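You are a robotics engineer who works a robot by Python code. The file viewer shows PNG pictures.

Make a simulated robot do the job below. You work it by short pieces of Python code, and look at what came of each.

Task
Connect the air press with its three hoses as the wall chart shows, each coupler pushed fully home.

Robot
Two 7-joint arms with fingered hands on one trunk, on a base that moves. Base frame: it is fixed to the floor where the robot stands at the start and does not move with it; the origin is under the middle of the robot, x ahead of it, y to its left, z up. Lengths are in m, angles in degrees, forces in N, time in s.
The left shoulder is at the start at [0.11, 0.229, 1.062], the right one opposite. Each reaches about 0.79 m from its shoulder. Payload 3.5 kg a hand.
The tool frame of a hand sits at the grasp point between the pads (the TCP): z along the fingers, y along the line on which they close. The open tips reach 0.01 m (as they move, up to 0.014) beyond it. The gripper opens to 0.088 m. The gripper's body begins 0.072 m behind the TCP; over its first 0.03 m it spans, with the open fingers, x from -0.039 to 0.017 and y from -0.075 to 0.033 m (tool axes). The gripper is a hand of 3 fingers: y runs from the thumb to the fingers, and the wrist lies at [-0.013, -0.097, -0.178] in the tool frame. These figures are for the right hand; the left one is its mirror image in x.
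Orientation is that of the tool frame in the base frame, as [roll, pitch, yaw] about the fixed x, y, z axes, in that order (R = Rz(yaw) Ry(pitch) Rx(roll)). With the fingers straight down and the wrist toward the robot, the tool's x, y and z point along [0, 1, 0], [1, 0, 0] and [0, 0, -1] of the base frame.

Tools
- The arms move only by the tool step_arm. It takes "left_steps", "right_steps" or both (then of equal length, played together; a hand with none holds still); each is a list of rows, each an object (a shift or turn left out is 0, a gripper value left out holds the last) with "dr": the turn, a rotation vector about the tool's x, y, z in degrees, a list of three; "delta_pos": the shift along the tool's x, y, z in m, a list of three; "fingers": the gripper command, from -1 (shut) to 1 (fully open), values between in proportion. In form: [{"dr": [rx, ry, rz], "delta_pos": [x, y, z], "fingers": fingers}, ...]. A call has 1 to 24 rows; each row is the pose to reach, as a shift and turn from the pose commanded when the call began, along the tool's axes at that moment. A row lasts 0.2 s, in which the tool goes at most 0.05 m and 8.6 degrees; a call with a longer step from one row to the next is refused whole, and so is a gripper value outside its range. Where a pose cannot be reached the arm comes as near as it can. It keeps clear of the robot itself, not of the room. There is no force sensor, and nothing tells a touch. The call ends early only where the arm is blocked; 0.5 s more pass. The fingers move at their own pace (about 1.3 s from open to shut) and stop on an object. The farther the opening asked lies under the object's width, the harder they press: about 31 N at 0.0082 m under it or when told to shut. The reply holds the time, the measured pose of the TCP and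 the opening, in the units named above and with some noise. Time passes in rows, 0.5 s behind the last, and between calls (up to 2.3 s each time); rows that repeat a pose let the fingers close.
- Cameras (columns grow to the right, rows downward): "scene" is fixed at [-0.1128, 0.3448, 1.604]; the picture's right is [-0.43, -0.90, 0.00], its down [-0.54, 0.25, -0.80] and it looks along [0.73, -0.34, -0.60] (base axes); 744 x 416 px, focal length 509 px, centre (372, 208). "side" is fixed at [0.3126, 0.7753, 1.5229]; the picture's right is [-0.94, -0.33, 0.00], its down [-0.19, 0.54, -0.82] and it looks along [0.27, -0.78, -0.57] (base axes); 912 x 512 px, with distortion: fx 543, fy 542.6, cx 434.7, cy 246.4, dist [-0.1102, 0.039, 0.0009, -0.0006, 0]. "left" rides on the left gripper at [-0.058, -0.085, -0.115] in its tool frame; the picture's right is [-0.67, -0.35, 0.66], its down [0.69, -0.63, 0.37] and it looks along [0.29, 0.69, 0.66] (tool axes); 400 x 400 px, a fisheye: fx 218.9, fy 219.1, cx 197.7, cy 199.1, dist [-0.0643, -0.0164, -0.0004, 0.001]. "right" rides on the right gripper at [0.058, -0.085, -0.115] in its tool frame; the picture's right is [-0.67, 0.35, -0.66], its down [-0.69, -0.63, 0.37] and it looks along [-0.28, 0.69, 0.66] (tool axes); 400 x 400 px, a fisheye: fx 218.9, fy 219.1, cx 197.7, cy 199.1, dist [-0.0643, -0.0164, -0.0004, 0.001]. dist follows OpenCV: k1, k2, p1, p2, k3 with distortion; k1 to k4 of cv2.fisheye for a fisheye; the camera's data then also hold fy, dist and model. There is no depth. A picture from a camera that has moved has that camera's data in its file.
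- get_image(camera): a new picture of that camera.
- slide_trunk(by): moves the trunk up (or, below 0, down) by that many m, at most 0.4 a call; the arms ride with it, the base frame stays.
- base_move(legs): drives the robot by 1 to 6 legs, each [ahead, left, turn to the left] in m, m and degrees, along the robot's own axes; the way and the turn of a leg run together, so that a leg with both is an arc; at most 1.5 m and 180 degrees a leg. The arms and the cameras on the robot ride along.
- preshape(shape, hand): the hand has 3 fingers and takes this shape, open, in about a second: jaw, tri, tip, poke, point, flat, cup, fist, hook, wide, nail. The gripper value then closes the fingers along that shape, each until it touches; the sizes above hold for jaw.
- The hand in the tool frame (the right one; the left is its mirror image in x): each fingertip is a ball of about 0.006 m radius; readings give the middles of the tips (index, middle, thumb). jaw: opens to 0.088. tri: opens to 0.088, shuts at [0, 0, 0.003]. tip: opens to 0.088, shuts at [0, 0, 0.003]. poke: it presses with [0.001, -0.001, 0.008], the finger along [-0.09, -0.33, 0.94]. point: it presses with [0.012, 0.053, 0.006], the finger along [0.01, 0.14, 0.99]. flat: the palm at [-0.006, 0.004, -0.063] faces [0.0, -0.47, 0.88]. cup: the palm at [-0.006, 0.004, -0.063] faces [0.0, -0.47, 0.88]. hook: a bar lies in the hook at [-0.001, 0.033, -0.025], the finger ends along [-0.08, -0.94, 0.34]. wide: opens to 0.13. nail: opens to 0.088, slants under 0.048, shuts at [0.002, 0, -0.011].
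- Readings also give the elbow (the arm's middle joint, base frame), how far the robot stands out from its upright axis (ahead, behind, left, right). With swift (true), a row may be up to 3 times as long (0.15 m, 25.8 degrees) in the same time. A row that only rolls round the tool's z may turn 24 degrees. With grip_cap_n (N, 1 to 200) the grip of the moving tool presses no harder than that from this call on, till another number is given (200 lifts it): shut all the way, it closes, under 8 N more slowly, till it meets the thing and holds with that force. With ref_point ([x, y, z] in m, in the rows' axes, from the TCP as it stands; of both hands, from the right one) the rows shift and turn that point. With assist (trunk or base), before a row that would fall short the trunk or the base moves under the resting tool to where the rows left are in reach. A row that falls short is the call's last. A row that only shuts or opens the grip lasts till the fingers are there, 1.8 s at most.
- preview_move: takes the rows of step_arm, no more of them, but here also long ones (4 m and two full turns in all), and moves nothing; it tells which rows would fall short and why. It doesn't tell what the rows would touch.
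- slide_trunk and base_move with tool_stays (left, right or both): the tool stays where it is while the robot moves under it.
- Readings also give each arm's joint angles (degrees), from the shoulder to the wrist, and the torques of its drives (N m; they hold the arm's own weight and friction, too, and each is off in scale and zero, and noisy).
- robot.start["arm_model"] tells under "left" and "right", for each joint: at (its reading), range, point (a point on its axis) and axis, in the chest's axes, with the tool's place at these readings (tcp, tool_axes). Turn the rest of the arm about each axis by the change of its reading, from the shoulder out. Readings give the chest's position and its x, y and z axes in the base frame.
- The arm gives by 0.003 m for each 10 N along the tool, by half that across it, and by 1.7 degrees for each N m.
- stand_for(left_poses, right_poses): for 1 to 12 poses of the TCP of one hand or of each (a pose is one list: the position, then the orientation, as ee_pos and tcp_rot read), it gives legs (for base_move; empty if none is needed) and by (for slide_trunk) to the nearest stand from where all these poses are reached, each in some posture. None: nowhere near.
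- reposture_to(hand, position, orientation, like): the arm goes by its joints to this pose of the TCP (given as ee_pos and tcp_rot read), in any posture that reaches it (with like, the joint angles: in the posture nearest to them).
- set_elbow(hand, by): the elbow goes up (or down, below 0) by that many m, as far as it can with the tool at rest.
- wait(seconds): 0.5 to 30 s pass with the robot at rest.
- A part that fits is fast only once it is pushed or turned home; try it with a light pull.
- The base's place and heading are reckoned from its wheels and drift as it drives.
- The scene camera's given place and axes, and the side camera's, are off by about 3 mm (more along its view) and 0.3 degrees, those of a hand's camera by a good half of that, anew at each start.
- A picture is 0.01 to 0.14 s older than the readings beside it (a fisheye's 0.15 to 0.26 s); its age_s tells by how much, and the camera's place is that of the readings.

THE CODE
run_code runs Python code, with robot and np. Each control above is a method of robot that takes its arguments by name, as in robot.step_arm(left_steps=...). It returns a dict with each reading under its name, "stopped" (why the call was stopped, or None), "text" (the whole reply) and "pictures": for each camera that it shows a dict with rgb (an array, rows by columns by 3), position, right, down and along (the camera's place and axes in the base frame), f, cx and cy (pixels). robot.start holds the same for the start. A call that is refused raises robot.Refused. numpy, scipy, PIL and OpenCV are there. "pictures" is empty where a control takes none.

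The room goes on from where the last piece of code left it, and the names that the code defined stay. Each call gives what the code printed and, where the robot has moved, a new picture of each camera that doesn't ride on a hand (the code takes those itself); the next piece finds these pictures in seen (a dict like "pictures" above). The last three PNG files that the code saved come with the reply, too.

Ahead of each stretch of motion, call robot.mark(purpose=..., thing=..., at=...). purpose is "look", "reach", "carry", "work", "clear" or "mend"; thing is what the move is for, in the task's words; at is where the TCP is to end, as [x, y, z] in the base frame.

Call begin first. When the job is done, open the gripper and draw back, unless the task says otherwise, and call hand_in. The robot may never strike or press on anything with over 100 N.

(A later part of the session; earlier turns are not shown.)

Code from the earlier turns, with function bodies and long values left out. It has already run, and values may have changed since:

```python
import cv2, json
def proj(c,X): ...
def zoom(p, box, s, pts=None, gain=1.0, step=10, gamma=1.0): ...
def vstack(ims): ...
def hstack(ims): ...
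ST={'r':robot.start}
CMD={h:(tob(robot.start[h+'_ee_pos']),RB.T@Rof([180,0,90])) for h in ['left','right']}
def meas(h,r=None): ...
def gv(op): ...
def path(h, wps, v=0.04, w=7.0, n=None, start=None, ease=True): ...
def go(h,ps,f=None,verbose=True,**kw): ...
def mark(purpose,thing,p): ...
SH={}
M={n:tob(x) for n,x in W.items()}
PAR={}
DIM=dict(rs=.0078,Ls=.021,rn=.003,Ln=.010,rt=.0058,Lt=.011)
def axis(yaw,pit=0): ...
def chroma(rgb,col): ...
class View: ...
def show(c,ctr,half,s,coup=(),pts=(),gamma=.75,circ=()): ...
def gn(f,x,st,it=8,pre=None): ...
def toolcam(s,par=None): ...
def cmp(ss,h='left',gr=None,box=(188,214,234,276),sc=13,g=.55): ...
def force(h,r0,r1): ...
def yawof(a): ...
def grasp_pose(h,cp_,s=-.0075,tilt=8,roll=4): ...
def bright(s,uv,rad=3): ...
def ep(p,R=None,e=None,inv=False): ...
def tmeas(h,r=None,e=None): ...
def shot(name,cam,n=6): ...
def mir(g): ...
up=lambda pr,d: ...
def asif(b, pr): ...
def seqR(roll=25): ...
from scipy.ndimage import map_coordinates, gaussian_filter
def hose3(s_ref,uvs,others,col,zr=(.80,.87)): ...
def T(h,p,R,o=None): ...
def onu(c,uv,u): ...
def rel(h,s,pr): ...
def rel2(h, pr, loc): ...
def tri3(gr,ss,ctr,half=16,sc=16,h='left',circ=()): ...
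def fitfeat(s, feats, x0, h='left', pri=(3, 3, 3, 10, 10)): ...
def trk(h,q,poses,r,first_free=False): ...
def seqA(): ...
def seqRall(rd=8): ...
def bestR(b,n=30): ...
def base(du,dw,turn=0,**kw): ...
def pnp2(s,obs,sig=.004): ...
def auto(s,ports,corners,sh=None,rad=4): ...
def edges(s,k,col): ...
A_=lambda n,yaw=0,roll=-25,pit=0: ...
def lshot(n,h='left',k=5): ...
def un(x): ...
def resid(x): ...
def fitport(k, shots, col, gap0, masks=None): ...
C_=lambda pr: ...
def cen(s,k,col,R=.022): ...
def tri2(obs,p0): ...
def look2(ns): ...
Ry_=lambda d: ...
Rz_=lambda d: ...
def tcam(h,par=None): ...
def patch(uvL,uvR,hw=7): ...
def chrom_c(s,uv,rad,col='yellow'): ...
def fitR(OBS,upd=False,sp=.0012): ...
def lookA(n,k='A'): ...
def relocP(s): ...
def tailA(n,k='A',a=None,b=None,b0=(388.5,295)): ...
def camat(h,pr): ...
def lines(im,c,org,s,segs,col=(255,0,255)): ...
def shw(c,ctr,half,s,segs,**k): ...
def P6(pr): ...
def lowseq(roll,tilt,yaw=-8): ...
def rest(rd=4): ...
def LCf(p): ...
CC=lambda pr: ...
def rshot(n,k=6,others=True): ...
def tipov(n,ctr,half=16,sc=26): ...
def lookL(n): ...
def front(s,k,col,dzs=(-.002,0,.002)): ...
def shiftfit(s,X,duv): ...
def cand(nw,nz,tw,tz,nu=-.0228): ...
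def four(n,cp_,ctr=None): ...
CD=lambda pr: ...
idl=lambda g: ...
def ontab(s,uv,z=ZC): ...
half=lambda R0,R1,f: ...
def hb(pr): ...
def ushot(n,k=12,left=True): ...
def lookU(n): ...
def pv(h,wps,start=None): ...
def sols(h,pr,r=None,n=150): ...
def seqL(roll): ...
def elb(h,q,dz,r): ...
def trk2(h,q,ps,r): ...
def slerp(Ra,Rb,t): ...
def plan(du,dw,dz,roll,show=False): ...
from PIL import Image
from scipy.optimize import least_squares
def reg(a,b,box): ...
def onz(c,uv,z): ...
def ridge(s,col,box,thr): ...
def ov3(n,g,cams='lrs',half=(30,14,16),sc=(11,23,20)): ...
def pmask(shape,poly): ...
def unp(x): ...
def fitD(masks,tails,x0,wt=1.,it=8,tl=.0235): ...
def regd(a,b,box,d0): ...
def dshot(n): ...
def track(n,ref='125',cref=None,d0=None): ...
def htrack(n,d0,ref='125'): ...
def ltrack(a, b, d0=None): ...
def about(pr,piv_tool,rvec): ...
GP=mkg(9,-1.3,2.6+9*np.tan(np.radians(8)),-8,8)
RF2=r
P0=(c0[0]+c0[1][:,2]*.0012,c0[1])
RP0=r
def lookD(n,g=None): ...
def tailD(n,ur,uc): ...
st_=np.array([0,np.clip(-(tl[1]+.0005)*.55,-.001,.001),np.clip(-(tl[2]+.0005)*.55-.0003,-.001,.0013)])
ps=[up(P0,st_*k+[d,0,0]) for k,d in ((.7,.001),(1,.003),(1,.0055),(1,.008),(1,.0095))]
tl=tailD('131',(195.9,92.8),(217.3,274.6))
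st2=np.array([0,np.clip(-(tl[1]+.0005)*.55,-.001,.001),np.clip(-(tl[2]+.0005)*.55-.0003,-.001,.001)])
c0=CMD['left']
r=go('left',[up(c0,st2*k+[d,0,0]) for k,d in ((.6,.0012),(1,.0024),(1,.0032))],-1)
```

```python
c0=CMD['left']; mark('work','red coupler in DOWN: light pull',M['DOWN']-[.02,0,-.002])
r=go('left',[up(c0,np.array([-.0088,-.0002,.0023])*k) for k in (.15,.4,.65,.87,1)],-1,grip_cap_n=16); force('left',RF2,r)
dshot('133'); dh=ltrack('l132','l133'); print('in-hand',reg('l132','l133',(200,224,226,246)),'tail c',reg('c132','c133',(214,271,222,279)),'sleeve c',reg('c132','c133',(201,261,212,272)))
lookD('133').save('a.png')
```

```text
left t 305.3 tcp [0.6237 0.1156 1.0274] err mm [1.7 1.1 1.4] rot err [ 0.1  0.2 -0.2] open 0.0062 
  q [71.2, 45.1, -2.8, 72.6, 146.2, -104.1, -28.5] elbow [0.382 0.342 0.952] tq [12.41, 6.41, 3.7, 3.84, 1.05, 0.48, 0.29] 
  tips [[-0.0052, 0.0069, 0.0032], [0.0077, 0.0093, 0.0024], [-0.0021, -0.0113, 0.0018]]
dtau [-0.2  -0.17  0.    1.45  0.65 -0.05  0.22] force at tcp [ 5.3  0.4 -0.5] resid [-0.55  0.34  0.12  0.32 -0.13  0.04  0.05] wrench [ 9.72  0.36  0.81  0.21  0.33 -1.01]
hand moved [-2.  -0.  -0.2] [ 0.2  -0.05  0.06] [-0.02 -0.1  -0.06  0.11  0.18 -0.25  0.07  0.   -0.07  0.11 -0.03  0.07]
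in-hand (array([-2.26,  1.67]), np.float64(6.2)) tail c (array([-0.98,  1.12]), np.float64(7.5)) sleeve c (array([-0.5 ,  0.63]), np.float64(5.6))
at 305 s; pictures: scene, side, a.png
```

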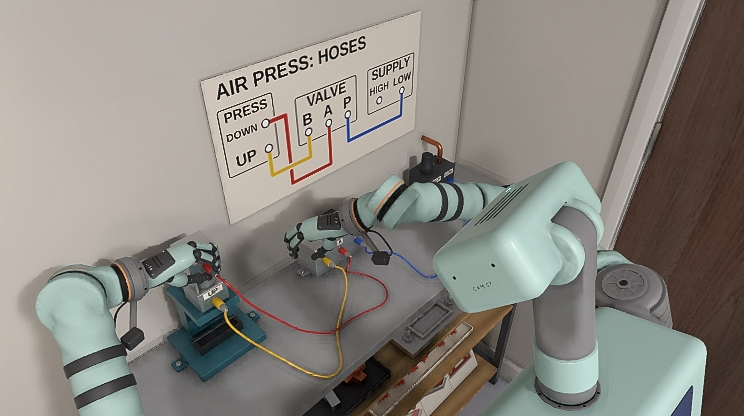

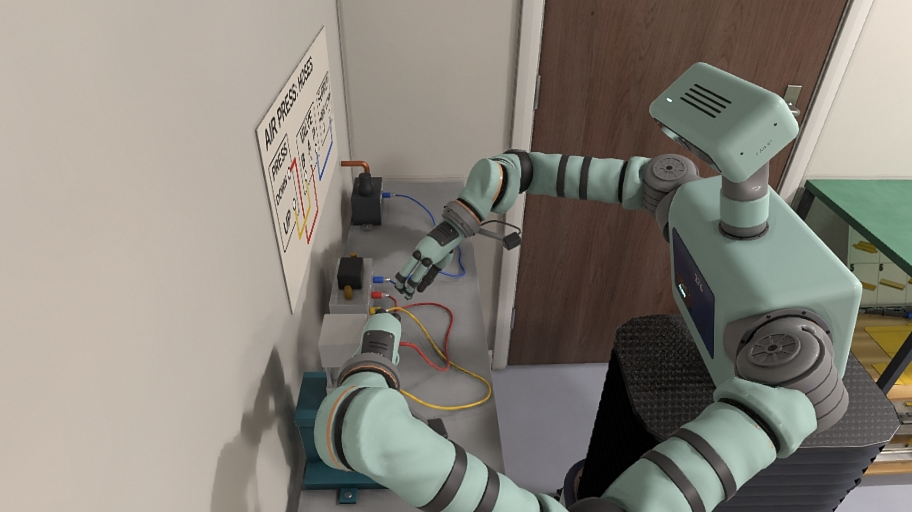

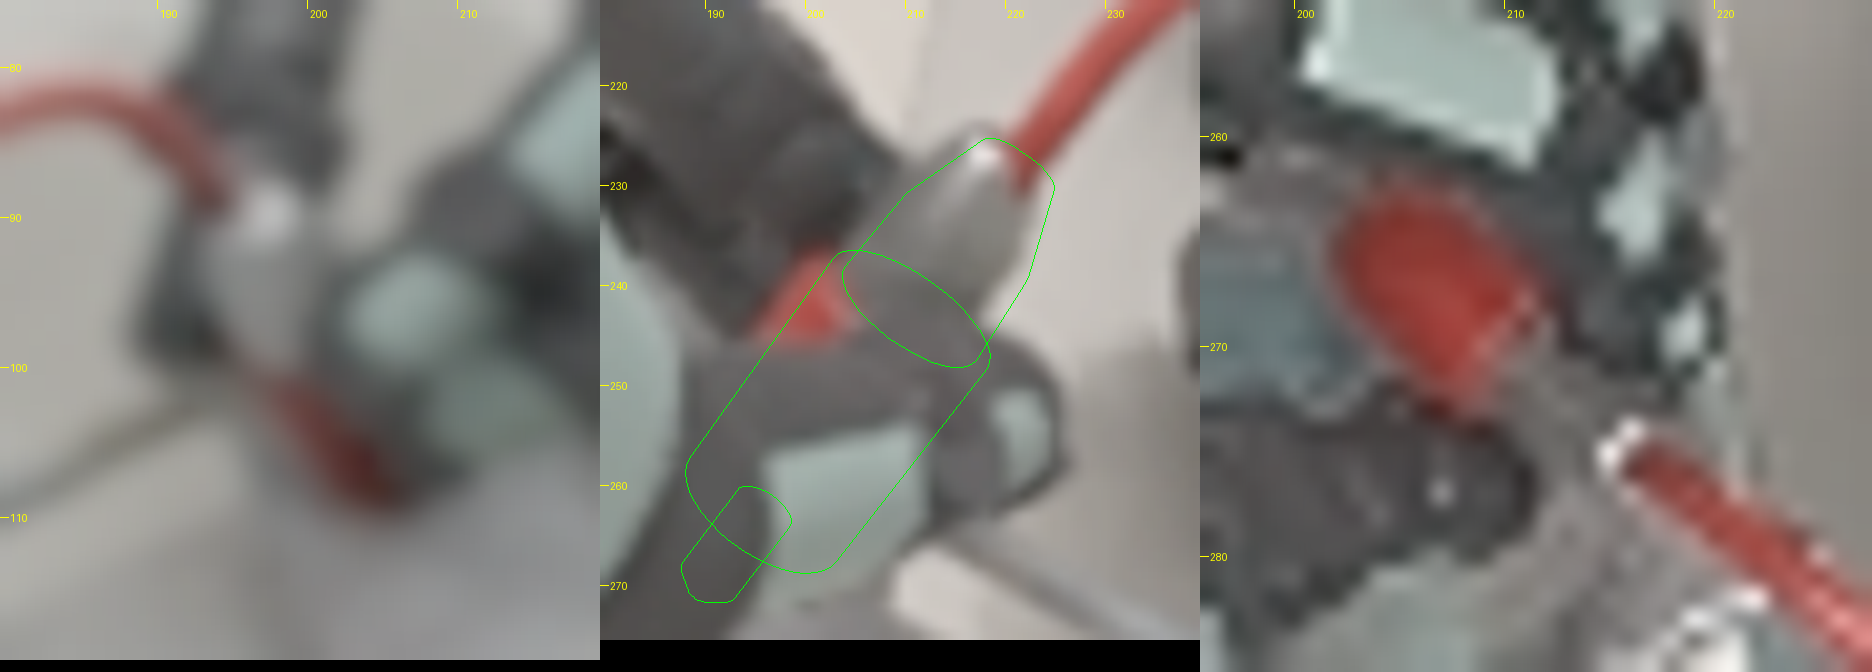

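```python
def fixr(n):
    # right camera's own drift, from the press's features
    s='r'+n; ca=toolcam('r123')[0]; obs=[]
    for X,hw in ((M['pTBR'],10),(M['UP']-[.012,0,0],10),(M['boltR'],8),(M['pbFR'],10),(M['UP']+[.01,-.027,.03],10)):
        u=proj(ca,X)[0]; x0,y0=int(u[0]),int(u[1]); obs.append((X,u+regd('r123',s,(x0-hw,y0-hw,x0+hw,y0+hw),(0,0))))
    def f(v):
        c=toolcam(s,{**PAR,'shot'+s:v})[0]; return np.concatenate([proj(c,X)[0]-q for X,q in obs]+[v[3:]/np.radians(1.5),v[:3]/.02])
    so=least_squares(f,PAR['shotr123'],x_scale=.001,loss='soft_l1',f_scale=.2); PAR['shot'+s]=so.x; print(s,(so.x[:3]*1000).round(1),so.fun[:10].round(2))
for n,ur,uc in (('131',(195.9,92.8),(217.3,274.6)),('132',(195.85,93.45),(217.05,274.75)),('133',(195.1,90.3),(216.1,275.85))):
    fixr(n); tailD(n,ur,uc)
```

```text
r131 [ 0.7  2.6 -1.2] [-0.    0.02  0.06 -0.02  0.04 -0.08 -0.03  0.08 -0.06 -0.02]
tail end [-32.8  -1.2   0.6] [0.25 0.07 0.04 0.37]
r132 [ 0.7  2.7 -0.6] [ 0.01 -0.03  0.12 -0.15  0.   -0.07  0.01  0.08 -0.15  0.15]
tail end [-32.4  -0.9   0.5] [0.18 0.05 0.03 0.26]
r133 [0.6 2.5 0.1] [ 0.   -0.02 -0.04  0.02  0.02 -0.12 -0.02  0.06  0.04  0.02]
tail end [-32.8   1.2   0.1] [0.05 0.01 0.01 0.07]
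at 305 s; pictures: none, as the robot has not moved
```

```python
c0=CMD['left']; e=up(c0,[.0018,-.0006,0.0002])
LPK=(np.array([.54,.205,1.055]),c0[1])
mark('clear','red coupler in DOWN',LPK[0])
l1=(e[0]-e[1][:,2]*.02+[-.003,0,0],e[1]); l2=(e[0]-e[1][:,2]*.04+[-.022,.008,0],e[1])
ps=[e,e,e,e]+path('left',[l1,l2,LPK],start=e,v=.025)
t=trk2('left',np.array(ST['r']['left_joint angles']),ps,ST['r']); print(len(ps),t['marg'],t['clear'])
r=go('left',ps,[-1]+[gv(.025)]*(len(ps)-1))
shot('s134','side',14); shot('c134','scene',14); shot('r134','right',10); shot('l134','left',10)
for k,col in (('DOWN','red'),('UP','yellow'),('B','yellow'),('A','red'),('P','blue'),('LOW','blue')): print(k,edges('s134',k,col))
cs_=toolcam('s134')[0]
vstack([hstack([show(cs_,M[k]-[.015,0,0],18,17,gamma=.8) for k in ks]) for ks in (('DOWN','UP','B'),('A','P','LOW'))]).save('a.png')
```

```text
12 [ 98.  68. 139.  57.   3.  57. 143.] 0.08
left t 309.1 tcp [0.5404 0.2062 1.0575] err mm [0.4 1.2 2.5] rot err [-0.   0.2 -0.2] open 0.023 
  q [57.1, 59.8, 7.6, 87.4, 161.8, -107.1, -21.3] elbow [0.319 0.421 0.951] tq [8.97, 7.57, 4.48, 1.82, 0.32, 0.63, -0.02] 
  tips [[-0.0052, 0.0182, 0.003], [0.0091, 0.0177, 0.0038], [0.0, -0.019, 0.0038]]
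DOWN [ 0.2 20.6]
UP [ 0.8 20.9]
B [ 0.7 20.8]
A [ 0.9 20.6]
P [ 1.2 20.6]
LOW [ 0.7 19.8]
origin (360, 327) scale 17
origin (364, 369) scale 17
origin (359, 293) scale 17
origin (361, 277) scale 17
origin (362, 261) scale 17
origin (370, 176) scale 17
at 309 s; pictures: scene, side, a.png
```

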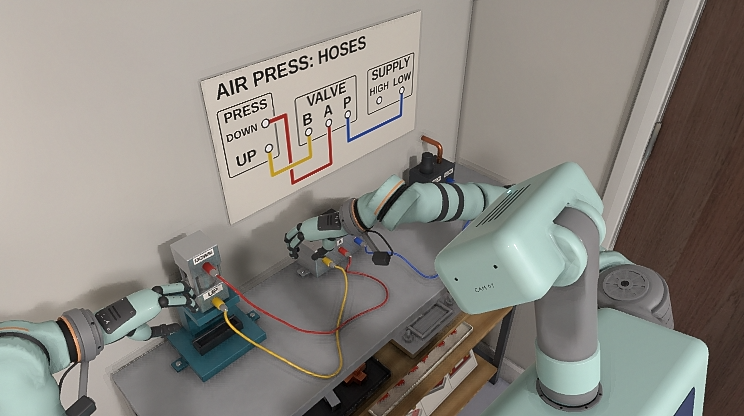

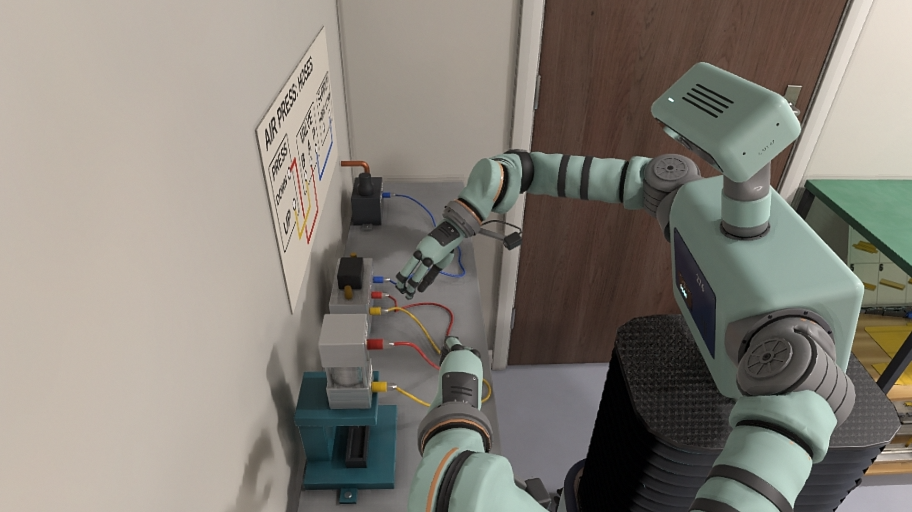

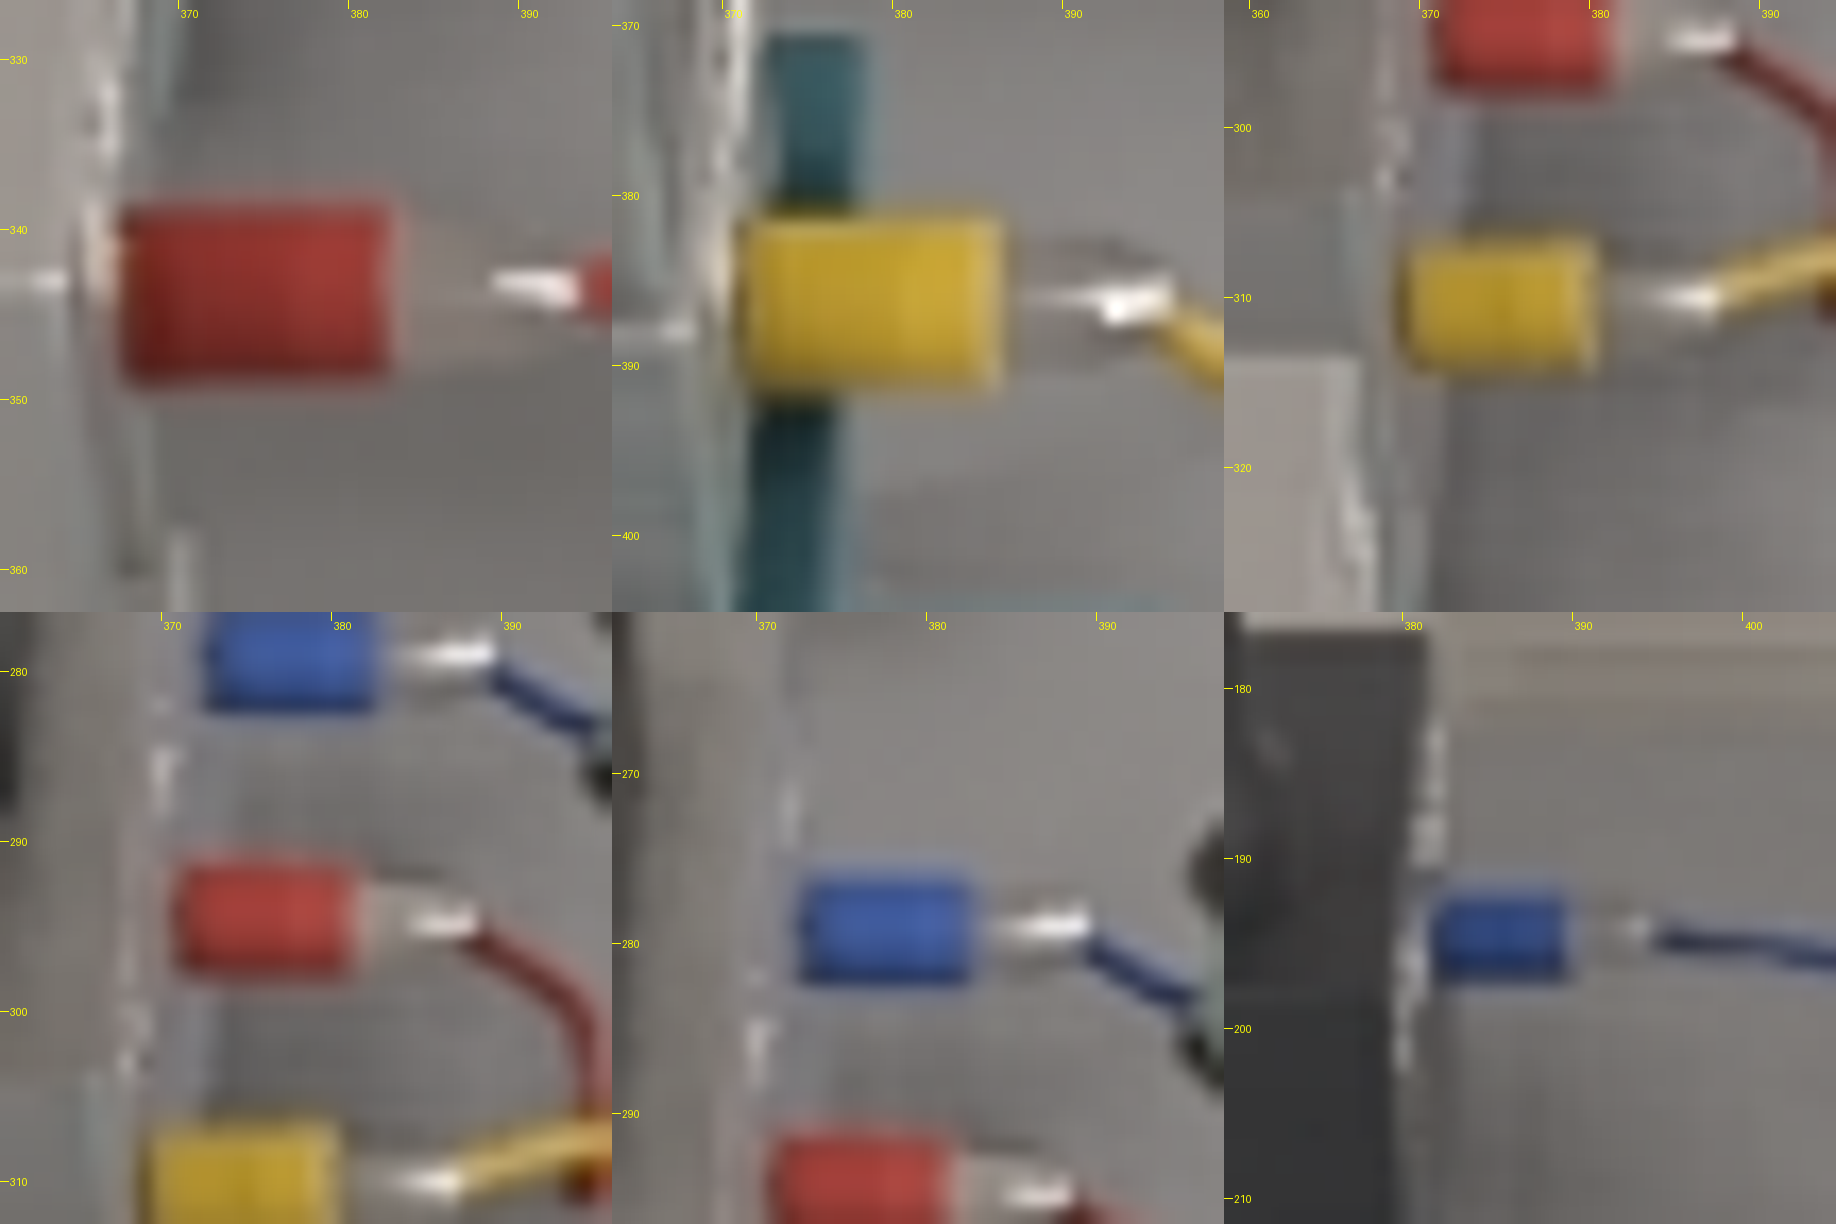

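```python
def unk(k,x):
    # x: gap at the sleeve's front centre, its w,z offset, yaw, pitch
    a=axis(x[3],x[4]); f=M[k]+np.array([-x[0],x[1],x[2]])/1000; return f-a*.010,a
def seat(k,col,shots,it=10):
    x0=[.4,0,0,0,0]; vs=[]
    for s in shots:
        c=toolcam(s)[0]; H,W=SH[s]['rgb'].shape[:2]; m=np.ones((H,W),np.uint8)
        for q in proj(c,M[k]+np.outer(np.linspace(.032,.05,8),[-1,0,0])): cv2.circle(m,tuple(int(v) for v in q),int(.006/np.linalg.norm(M[k]-c['position'])*c['f'])+1,0,-1)
        vs.append(View(c,unk(k,x0)[0],col,mask=m>0))
    x,sd=gn(lambda x:np.concatenate([v.res(*unk(k,x),DIM) for v in vs]+[np.array(x[1:3])*.3]),x0,[.2,.2,.2,1,1],it,lambda x:[v.prep(*unk(k,x),DIM) for v in vs])
    print(k,shots,'gap,w,z,yaw,pitch',x.round(2),'sd',sd.round(2)); return x
for n in ['107','111','116','134']: seat('UP','yellow',['s'+n,'c'+n])
seat('DOWN','red',['s134','c134'])
for k,col in (('B','yellow'),('A','red'),('P','blue')): seat(k,col,['s134','c134'])
seat('LOW','blue',['s134'])
hstack([Image.fromarray(np.clip(SH[k]['rgb'],0,255).astype('uint8')).resize((950,950),Image.BICUBIC) for k in('l134','r134')]).save('a.png')
```

```text
UP ['s107', 'c107'] gap,w,z,yaw,pitch [ 1.06  0.17  1.37 -1.02 -0.93] sd [0.06 0.08 0.11 0.38 0.4 ]
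UP ['s111', 'c111'] gap,w,z,yaw,pitch [ 1.   -0.01  1.03  0.29  4.23] sd [0.06 0.07 0.1  0.4  0.44]
UP ['s116', 'c116'] gap,w,z,yaw,pitch [0.58 0.29 1.42 5.21 5.32] sd [0.04 0.08 0.11 0.39 0.41]
UP ['s134', 'c134'] gap,w,z,yaw,pitch [0.62 0.29 1.48 4.65 5.25] sd [0.04 0.07 0.09 0.34 0.31]
DOWN ['s134', 'c134'] gap,w,z,yaw,pitch [ 0.76 -0.19  0.97  1.47  0.57] sd [0.07 0.08 0.09 0.39 0.38]
B ['s134', 'c134'] gap,w,z,yaw,pitch [ 0.56 -0.68  1.03  3.9   2.26] sd [0.06 0.11 0.13 0.49 0.48]
A ['s134', 'c134'] gap,w,z,yaw,pitch [ 0.54 -0.48  0.42  3.1   4.19] sd [0.08 0.13 0.14 0.63 0.66]
P ['s134', 'c134'] gap,w,z,yaw,pitch [ 1.5  -1.51 -0.61 -3.17 -1.81] sd [0.1  0.11 0.13 0.56 0.53]
LOW ['s134'] gap,w,z,yaw,pitch [ 0.49 -0.11  0.09  0.71 -0.9 ] sd [0.14 0.15 0.13 1.24 0.85]
at 309 s; pictures: a.png
```

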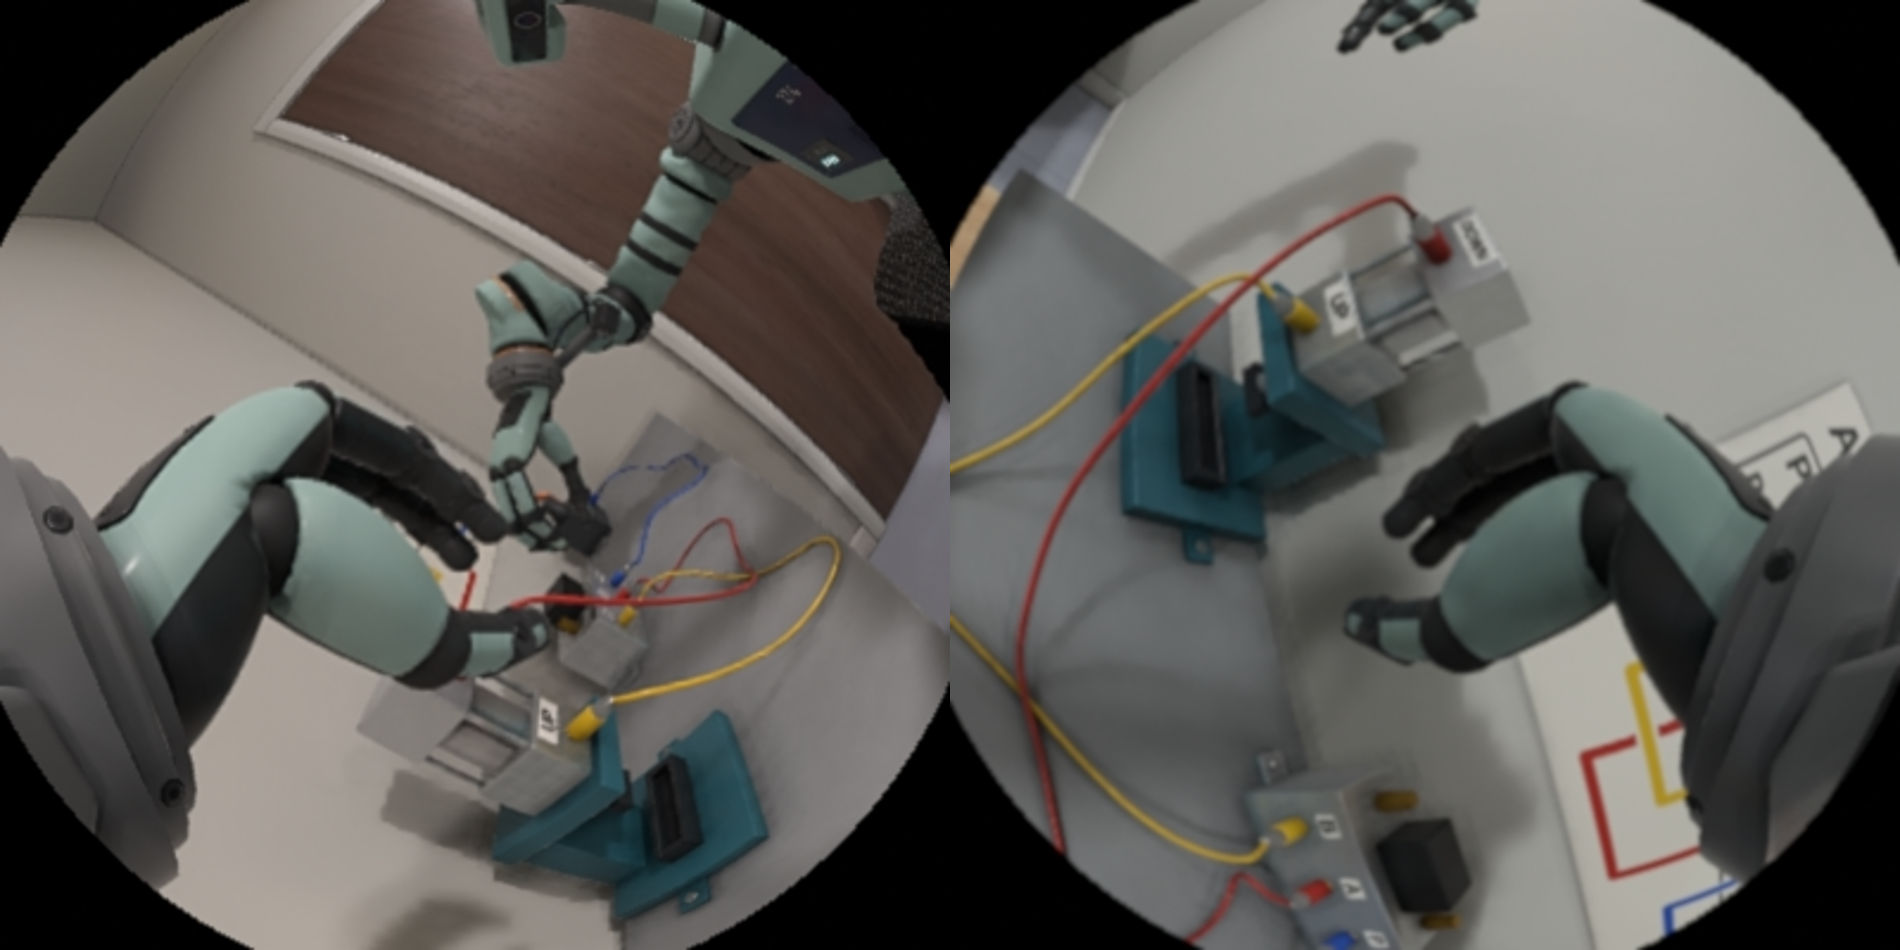

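```python
for k in SH:
    s=SH[k]
    if s.get('cam')=='side' and s['r']['t']>60:
        try: print(k,s['r']['t'],edges(k,'P','blue'),meas('right',s['r'])[0].round(3),end=' | ')
        except Exception as e: print(k,'-',end=' | ')
print()
for k in SH:
    s=SH[k]
    if s.get('cam') in('left','right') and s['r']['t']>60:
        c=toolcam(k)[0]; dd=M['P']-c['position']; q=proj(c,M['P'])[0]
        if np.linalg.norm(dd)<.27 and 20<q.min() and q.max()<380: print(k,s['r']['t'],dd.round(3),q.round(0),'shot'+k in PAR)
```

```text
s27 70.1 [ 1.5 20.6] [ 0.455 -0.427  1.242] | s30 76.8 [ 1.4 20.7] [ 0.459 -0.424  1.24 ] | s33 89.1 [ 1.4 20.6] [ 0.459 -0.423  1.241] | s37 97.0 [-3.6 29.9] [ 0.458 -0.424  1.242] | s38 99.0 [-8.  27.9] [ 0.458 -0.424  1.242] | s39 100.4 [-5.9 29.9] [ 0.457 -0.423  1.241] | s40 105.7 [-8.  29.9] [ 0.455 -0.425  1.24 ] | s41 108.3 [-8.  29.9] [ 0.458 -0.424  1.242] | s42 110.0 [-8.  23.9] [ 0.456 -0.424  1.24 ] | s43 113.2 [-8.  -5.2] [ 0.458 -0.424  1.24 ] | s44 115.9 [-8.  29.9] [ 0.456 -0.425  1.242] | s45 118.9 [-3.8 15.7] [ 0.458 -0.424  1.241] | s46 121.5 [-8.  29.9] [ 0.457 -0.423  1.242] | s47 123.0 [-8.  29.9] [ 0.455 -0.422  1.241] | s48 124.6 [-8.  29.9] [ 0.453 -0.424  1.242] | s49 125.9 [-8.  24.6] [ 0.454 -0.426  1.241] | s50 127.8 [-8.  29.9] [ 0.459 -0.423  1.242] | s51 129.6 [-5.5 10.6] [ 0.457 -0.423  1.241] | s52 132.0 [-5.8 10.5] [ 0.458 -0.423  1.241] | s53 133.9 [-8.  29.9] [ 0.457 -0.424  1.242] | s54 136.4 [-3.4 28.8] [ 0.458 -0.423  1.241] | s55 139.4 [ 6.9 15.8] [ 0.456 -0.424  1.242] | s56 142.0 [-8. 26.] [ 0.456 -0.423  1.239] | s57 144.8 [-8.  -2.4] [ 0.456 -0.423  1.239] | s58 153.8 [ 1.2 20.5] [ 0.465 -0.006  1.241] | s61 162.5 [ 1.2 20.4] [ 0.465 -0.005  1.241] | s62 165.6 [ 1.1 20.5] [ 0.464 -0.005  1.241] | s63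 168.3 [ 1.2 20.4] [ 0.464 -0.005  1.24 ] | s64 171.1 [ 1.2 20.5] [ 0.462 -0.006  1.242] | s65 172.4 [ 1.1 20.5] [ 0.463 -0.006  1.241] | s66 176.9 [ 1.2 20.5] [ 0.464 -0.005  1.241] | s67 176.9 [ 1.2 20.5] [ 0.464 -0.005  1.241] | s68 178.2 [ 1.2 20.5] [ 0.464 -0.005  1.241] | s69 180.3 [ 1.2 20.6] [ 0.462 -0.005  1.242] | s70 180.3 [ 1.2 20.5] [ 0.462 -0.005  1.242] | s71 181.7 [ 1.2 20.6] [ 0.462 -0.006  1.242] | s72 182.8 [ 1.1 20.6] [ 0.463 -0.006  1.241] | s73 184.1 [ 1.2 20.5] [ 0.465 -0.004  1.24 ] | s74 185.0 [ 1.2 20.5] [ 0.465 -0.004  1.24 ] | s75 188.8 [ 1.2 20.4] [ 0.465 -0.004  1.241] | s76 193.6 [ 1.1 20.5] [ 0.481 -0.459  1.001] | s77 196.2 [ 1.1 20.5] [ 0.619 -0.545  0.84 ] | s81 205.7 [ 1.6 22. ] [ 0.619 -0.205  0.844] | s82 207.9 [-2.7 11. ] [ 0.644 -0.206  0.847] | s83 209.6 [-4.4 29.9] [ 0.648 -0.206  0.846] | s84 211.2 [ 1.3 28.9] [ 0.655 -0.207  0.852] | s85 214.5 [-1.9 11.2] [ 0.646 -0.206  0.844] | s86 216.0 [-2.3 22.3] [ 0.646 -0.206  0.843] | s87 217.2 [-2.3 29.9] [ 0.651 -0.206  0.843] | s88 218.2 [ 5.4 29.9] [ 0.654 -0.205  0.844] | s89 219.2 [-3.1 29.9] [ 0.652 -0.205  0.843] | s90 219.2 [-3.4 29.9] [ 0.652 -0.205  0.843] | s92 224.8 [ 1.1 19.3] [ 0.577 -0.484  0.851] | s93 224.8 [ 1.1 19.3] [ 0.577 -0.484  0.851] | s94 226.5 [ 1.1 19.3] [ 0.579 -0.571  0.852] | s96 230.6 [ 1.1 19.3] [ 0.639 -0.59   0.86 ] | s97 232.5 [ 1.2 19.3] [ 0.649 -0.6    0.84 ] | s98 233.8 [ 1.1 19.3] [ 0.648 -0.6    0.841] | s99 235.0 [ 1.1 19.3] [ 0.653 -0.602  0.84 ] | s100 235.9 [ 1.2 19.3] [ 0.655 -0.602  0.841] | s101 236.9 [ 1.1 19.3] [ 0.65  -0.602  0.84 ] | s102 237.7 [ 1.1 19.3] [ 0.649 -0.601  0.842] | s103 244.1 [ 1.1 19.3] [ 0.576 -0.537  0.836] | s104 246.0 [ 1.1 19.4] [ 0.578 -0.537  0.811] | s107 251.9 [ 1.  19.6] [ 0.574 -0.647  0.974] | s108 257.5 [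 1.1 20.7] [0.589 0.116 1.028] | s109 260.2 [-1.3 29.9] [0.608 0.113 1.032] | s110 262.7 [-1.9 29.9] [0.619 0.112 1.03 ] | s111 262.7 [-2.4 29.9] [0.619 0.112 1.03 ] | s112 265.5 [-8.  29.9] [0.618 0.113 0.945] | s113 266.8 [-8.   6.5] [0.619 0.114 0.945] | s114 268.2 [ 7.5 29.9] [0.623 0.116 0.948] | s115 269.7 [-8.   6.4] [0.619 0.115 0.945] | s116 273.8 [ 1.2 20.6] [ 0.58  -0.042  0.986] | s117 277.5 [ 1.2 20.6] [ 0.581 -0.044  0.985] | s118 282.6 [ 1.1 20.6] [ 0.581 -0.044  0.985] | s121 287.2 [ 1.2 20.6] [ 0.581 -0.045  0.985] | s122 291.9 [ 1.2 20.6] [ 0.581 -0.045  0.985] | s123 291.9 [ 1.2 20.6] [ 0.581 -0.045  0.985] | s129 300.0 [ 1.2 20.6] [ 0.581 -0.044  0.984] | s134 309.1 [ 1.2 20.6] [ 0.581 -0.044  0.984] | 
l33 89.1 [ 0.115 -0.202 -0.113] [252.  63.] True
l34 91.2 [ 0.116 -0.201 -0.071] [226.  42.] True
l35 92.7 [ 0.115 -0.198 -0.073] [227.  44.] False
l36 94.3 [ 0.114 -0.201 -0.082] [235.  48.] False
l37 97.0 [ 0.106 -0.188 -0.104] [163. 204.] True
l38 99.0 [ 0.094 -0.19  -0.103] [167. 194.] True
l39 100.4 [ 0.092 -0.191 -0.103] [168. 192.] True
l40 105.7 [ 0.085 -0.191 -0.1  ] [168. 187.] True
l41 108.3 [ 0.097 -0.19  -0.098] [162. 195.] True
l42 110.0 [ 0.092 -0.191 -0.099] [165. 191.] True
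l43 113.2 [ 0.096 -0.192 -0.096] [156. 202.] True
l44 115.9 [ 0.084 -0.192 -0.099] [161. 196.] True
l45 118.9 [ 0.1   -0.199 -0.088] [160. 209.] True
l46 121.5 [ 0.092 -0.201 -0.086] [160. 203.] True
l47 123.0 [ 0.089 -0.2   -0.084] [159. 203.] True
l48 124.6 [ 0.089 -0.202 -0.084] [159. 202.] True
l49 125.9 [ 0.089 -0.205 -0.083] [157. 201.] True
l50 127.8 [ 0.097 -0.201 -0.083] [158. 206.] True
l51 129.6 [ 0.109 -0.2   -0.085] [157. 216.] True
l52 132.0 [ 0.1   -0.213 -0.069] [158. 230.] True
l53 133.9 [ 0.087 -0.214 -0.068] [157. 220.] True
l54 136.4 [ 0.082 -0.199 -0.103] [158. 211.] True
l55 139.4 [ 0.072 -0.2   -0.099] [157. 203.] True
l56 142.0 [ 0.078 -0.2   -0.099] [156. 207.] True
l57 144.8 [ 0.089 -0.203 -0.131] [176. 219.] True
r81 205.7 [ 0.117  0.047 -0.106] [200. 329.] True
r82 207.9 [ 0.094  0.048 -0.109] [178. 314.] True
r83 209.6 [ 0.089  0.048 -0.109] [174. 311.] True
r84 211.2 [ 0.083  0.049 -0.114] [162. 305.] True
r85 214.5 [ 0.081  0.052 -0.108] [173. 313.] True
r86 216.0 [ 0.081  0.053 -0.107] [175. 312.] True
r87 217.2 [ 0.076  0.053 -0.106] [170. 307.] True
r88 218.2 [ 0.072  0.052 -0.107] [165. 305.] True
r89 219.2 [ 0.075  0.052 -0.106] [168. 308.] True
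r91 221.5 [ 0.11   0.065 -0.156] [165. 298.] True
at 309 s; pictures: none, as the robot has not moved
```

```python
ims=[]
for s in ['r91','r89']:
    c=toolcam(s)[0]; ims.append(show(c,M['P']+[-.008,.012,0],40,12,[unk(k,[0,0,0,0,0]) for k in 'BAP'],gamma=.6,pts=[M[k] for k in('lP2','lP3','lA2','lA3')]))
hstack(ims).save('a.png')
for sh in (['s134','c134','r91'],['s134','r89'],['s134','c134','r89','r91','l57']):
    seat('P','blue',sh)
seat('A','red',['s134','c134','r91']); 
```

```text
origin (123, 242) scale 12
origin (129, 246) scale 12
P ['s134', 'c134', 'r91'] gap,w,z,yaw,pitch [  2.17   0.54  -1.8    6.66 -14.  ] sd [0.21 0.18 0.25 0.97 0.84]
P ['s134', 'r89'] gap,w,z,yaw,pitch [  2.55   1.71  -3.    11.7  -15.74] sd [0.22 0.16 0.27 0.58 0.63]
P ['s134', 'c134', 'r89', 'r91', 'l57'] gap,w,z,yaw,pitch [  2.44   1.26  -2.67   9.81 -15.55] sd [0.17 0.15 0.21 0.66 0.67]
A ['s134', 'c134', 'r91'] gap,w,z,yaw,pitch [ 1.84 -0.21 -0.33  3.78  1.64] sd [0.24 0.25 0.29 1.11 1.35]
at 309 s; pictures: a.png
```

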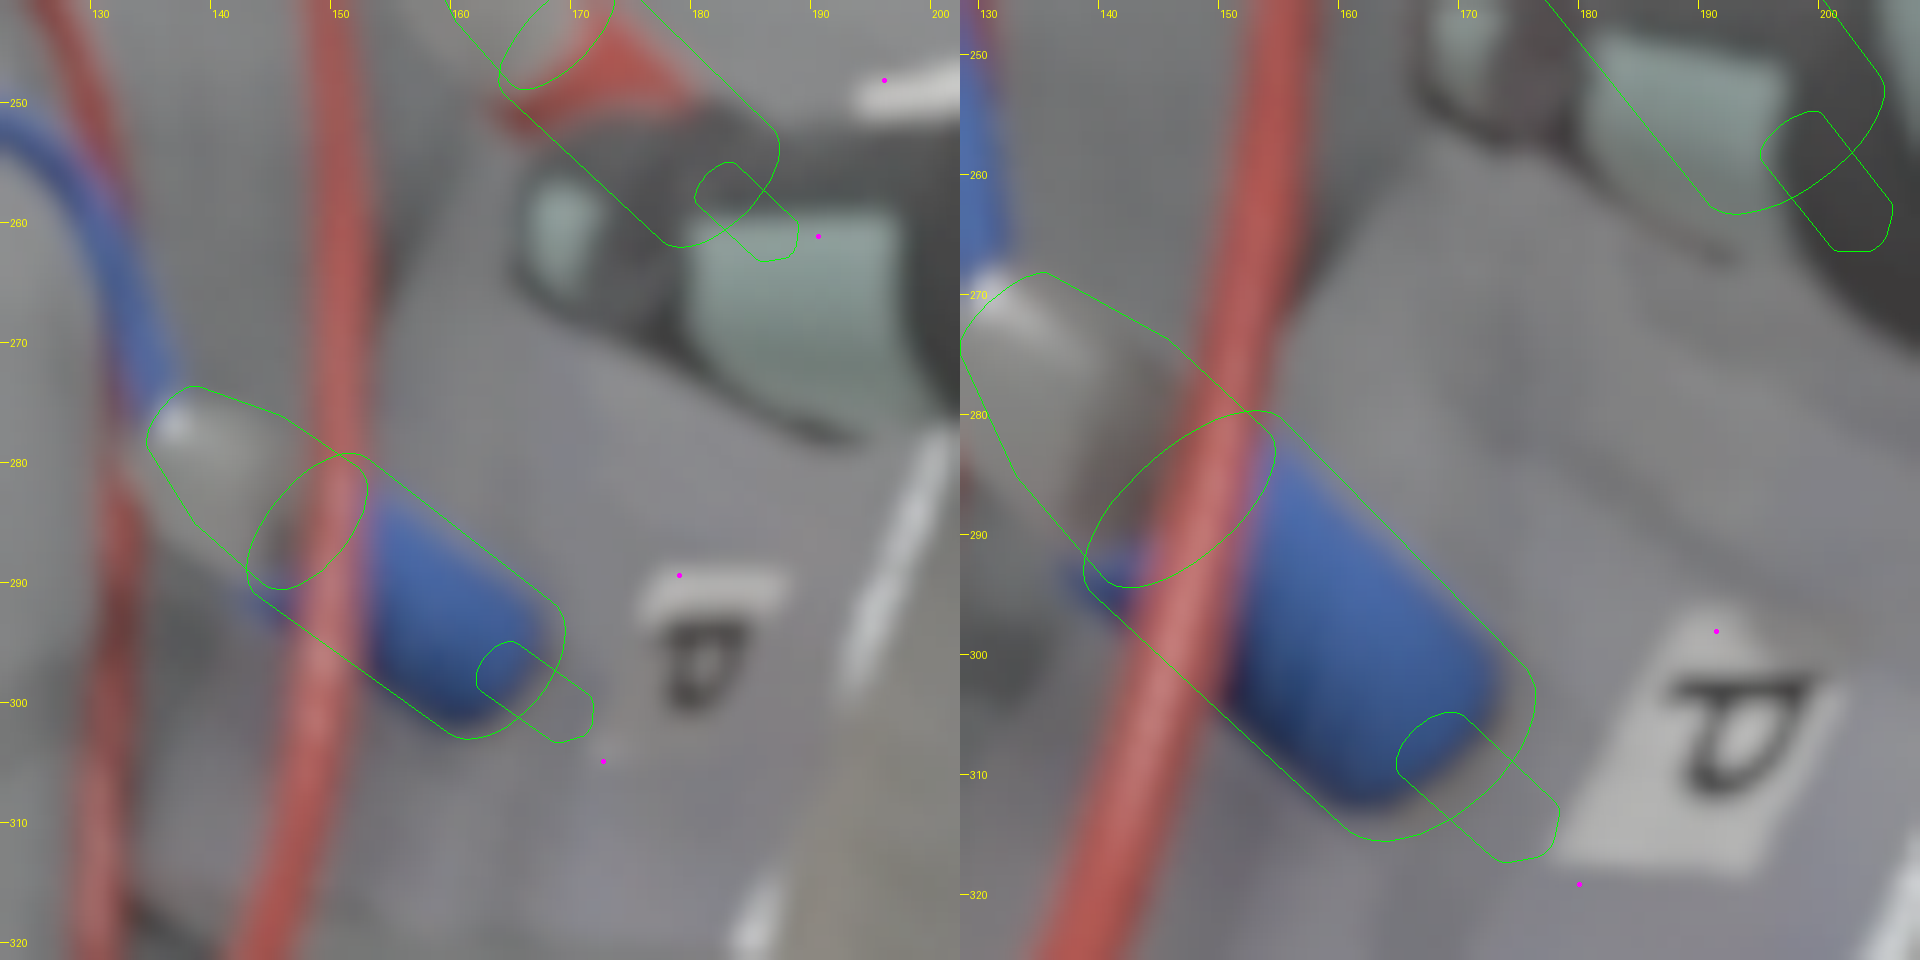

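```python
c=toolcam('r89')[0]
print({k:proj(c,M[k])[0].round(1).tolist() for k in ['lP1','lP2','lP3','lP4','P']})
show(c,M['P']+[0,0,.012],30,22,[unk('P',[0,0,0,0,0])],gamma=.6,pts=[M[k] for k in('lP1','lP2','lP3','lP4')]).save('a.png')
ims=[]
for s in ['l57','l34','l33']:
    c=toolcam(s)[0]; ims.append(show(c,M['P']+[-.008,0,0.005],22,14,[unk('P',[0,0,0,0,0])],gamma=.6,pts=[M[k] for k in('lP1','lP2','lP3','lP4')]))
hstack(ims).save('b.png')
```

```text
{'lP1': [198.0, 320.4], 'lP2': [180.6, 319.7], 'lP3': [192.0, 298.6], 'lP4': [209.9, 297.8], 'P': [168.4, 308.2]}
origin (151, 278) scale 22
origin (152, 190) scale 14
origin (205, 14) scale 14
origin (232, 35) scale 14
at 309 s; pictures: a.png, b.png
```

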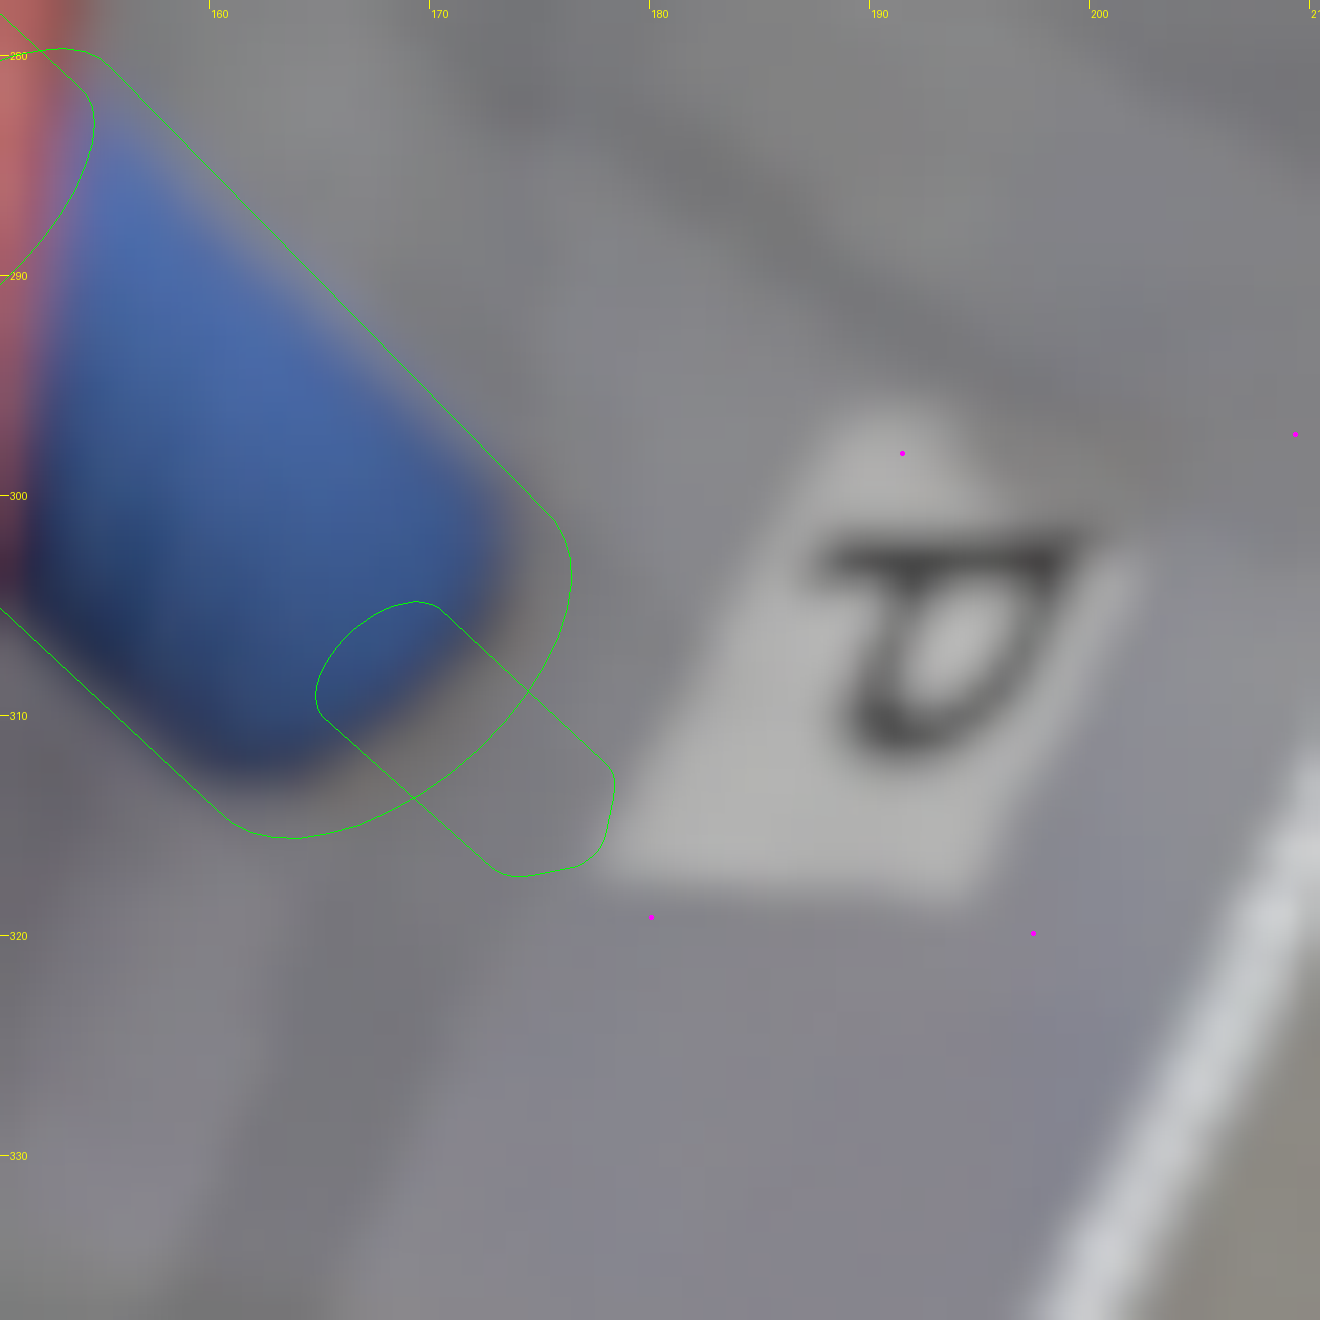

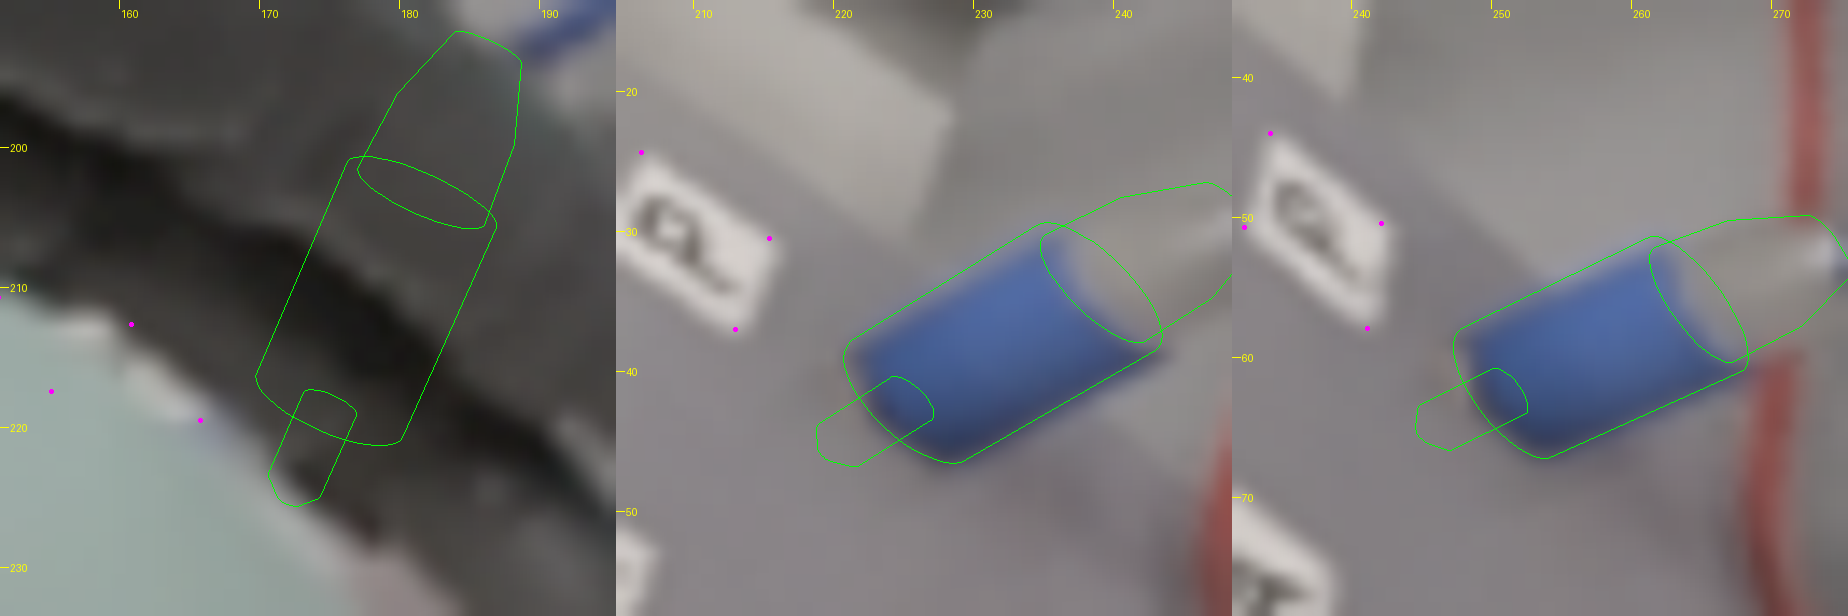

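```python
shot('s135','side',30); shot('c135','scene',30)
cs_=toolcam('s135')[0]; cc_=toolcam('c135')[0]
ds=np.arange(.02,.04,.00005)
for k,xe in (('DOWN',394.0),('UP',396.8),('B',388.1),('A',388.9),('P',390.0),('LOW',395.2)):
    q=proj(cs_,M[k]+np.outer(ds,[-1,0,0])); print(k,'tail end mm',(ds[np.argmin(abs(q[:,0]-xe))]*1000).round(1),'mm/px',(0.02/(q[-1,0]-q[0,0])*1000).round(2))
def prof(k,col):
    d=np.arange(-.004,.038,.0005); im=SH['s135']['rgb'].astype(float); ch=chroma(SH['s135']['rgb'],col)
    return d,np.mean([map_coordinates(ch,(proj(cs_,M[k]+np.outer(d,[-1,0,0])+np.array([0,.7,.7])*0+np.array([0,-.7,.7])*o)-.5).T[::-1],order=1) for o in(-.003,0,.003)],0)
vstack([hstack([show(cs_,M[k]-[.016,0,0],int(.027*543/np.linalg.norm(M[k]-cs_['position']))+1,int(640/(2*(int(.027*543/np.linalg.norm(M[k]-cs_['position']))+1))),[unk(k,[0,0,0,0,0])],gamma=.8) for k in ks]) for ks in (('DOWN','UP','B'),('A','P','LOW'))]).save('a.png')
hstack([show(cc_,M['A']-[.012,0,0],34,14,[unk(k,[0,0,0,0,0]) for k in 'BAP'],gamma=.8),show(cc_,(M['UP']+M['DOWN'])/2-[.012,0,0],34,14,[unk(k,[0,0,0,0,0]) for k in ('UP','DOWN')],gamma=.8)]).save('b.png')
```

```text
DOWN tail end mm 34.4 mm/px 1.28
UP tail end mm 34.8 mm/px 1.38
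B tail end mm 34.8 mm/px 1.89
A tail end mm 34.3 mm/px 1.96
P tail end mm 34.4 mm/px 2.03
LOW tail end mm 32.7 mm/px 2.56
origin (358, 324) scale 15
origin (363, 367) scale 16
origin (363, 296) scale 21
origin (365, 281) scale 22
origin (366, 265) scale 22
origin (377, 183) scale 29
origin (309, 217) scale 14
origin (180, 253) scale 14
at 309 s; pictures: a.png, b.png
```

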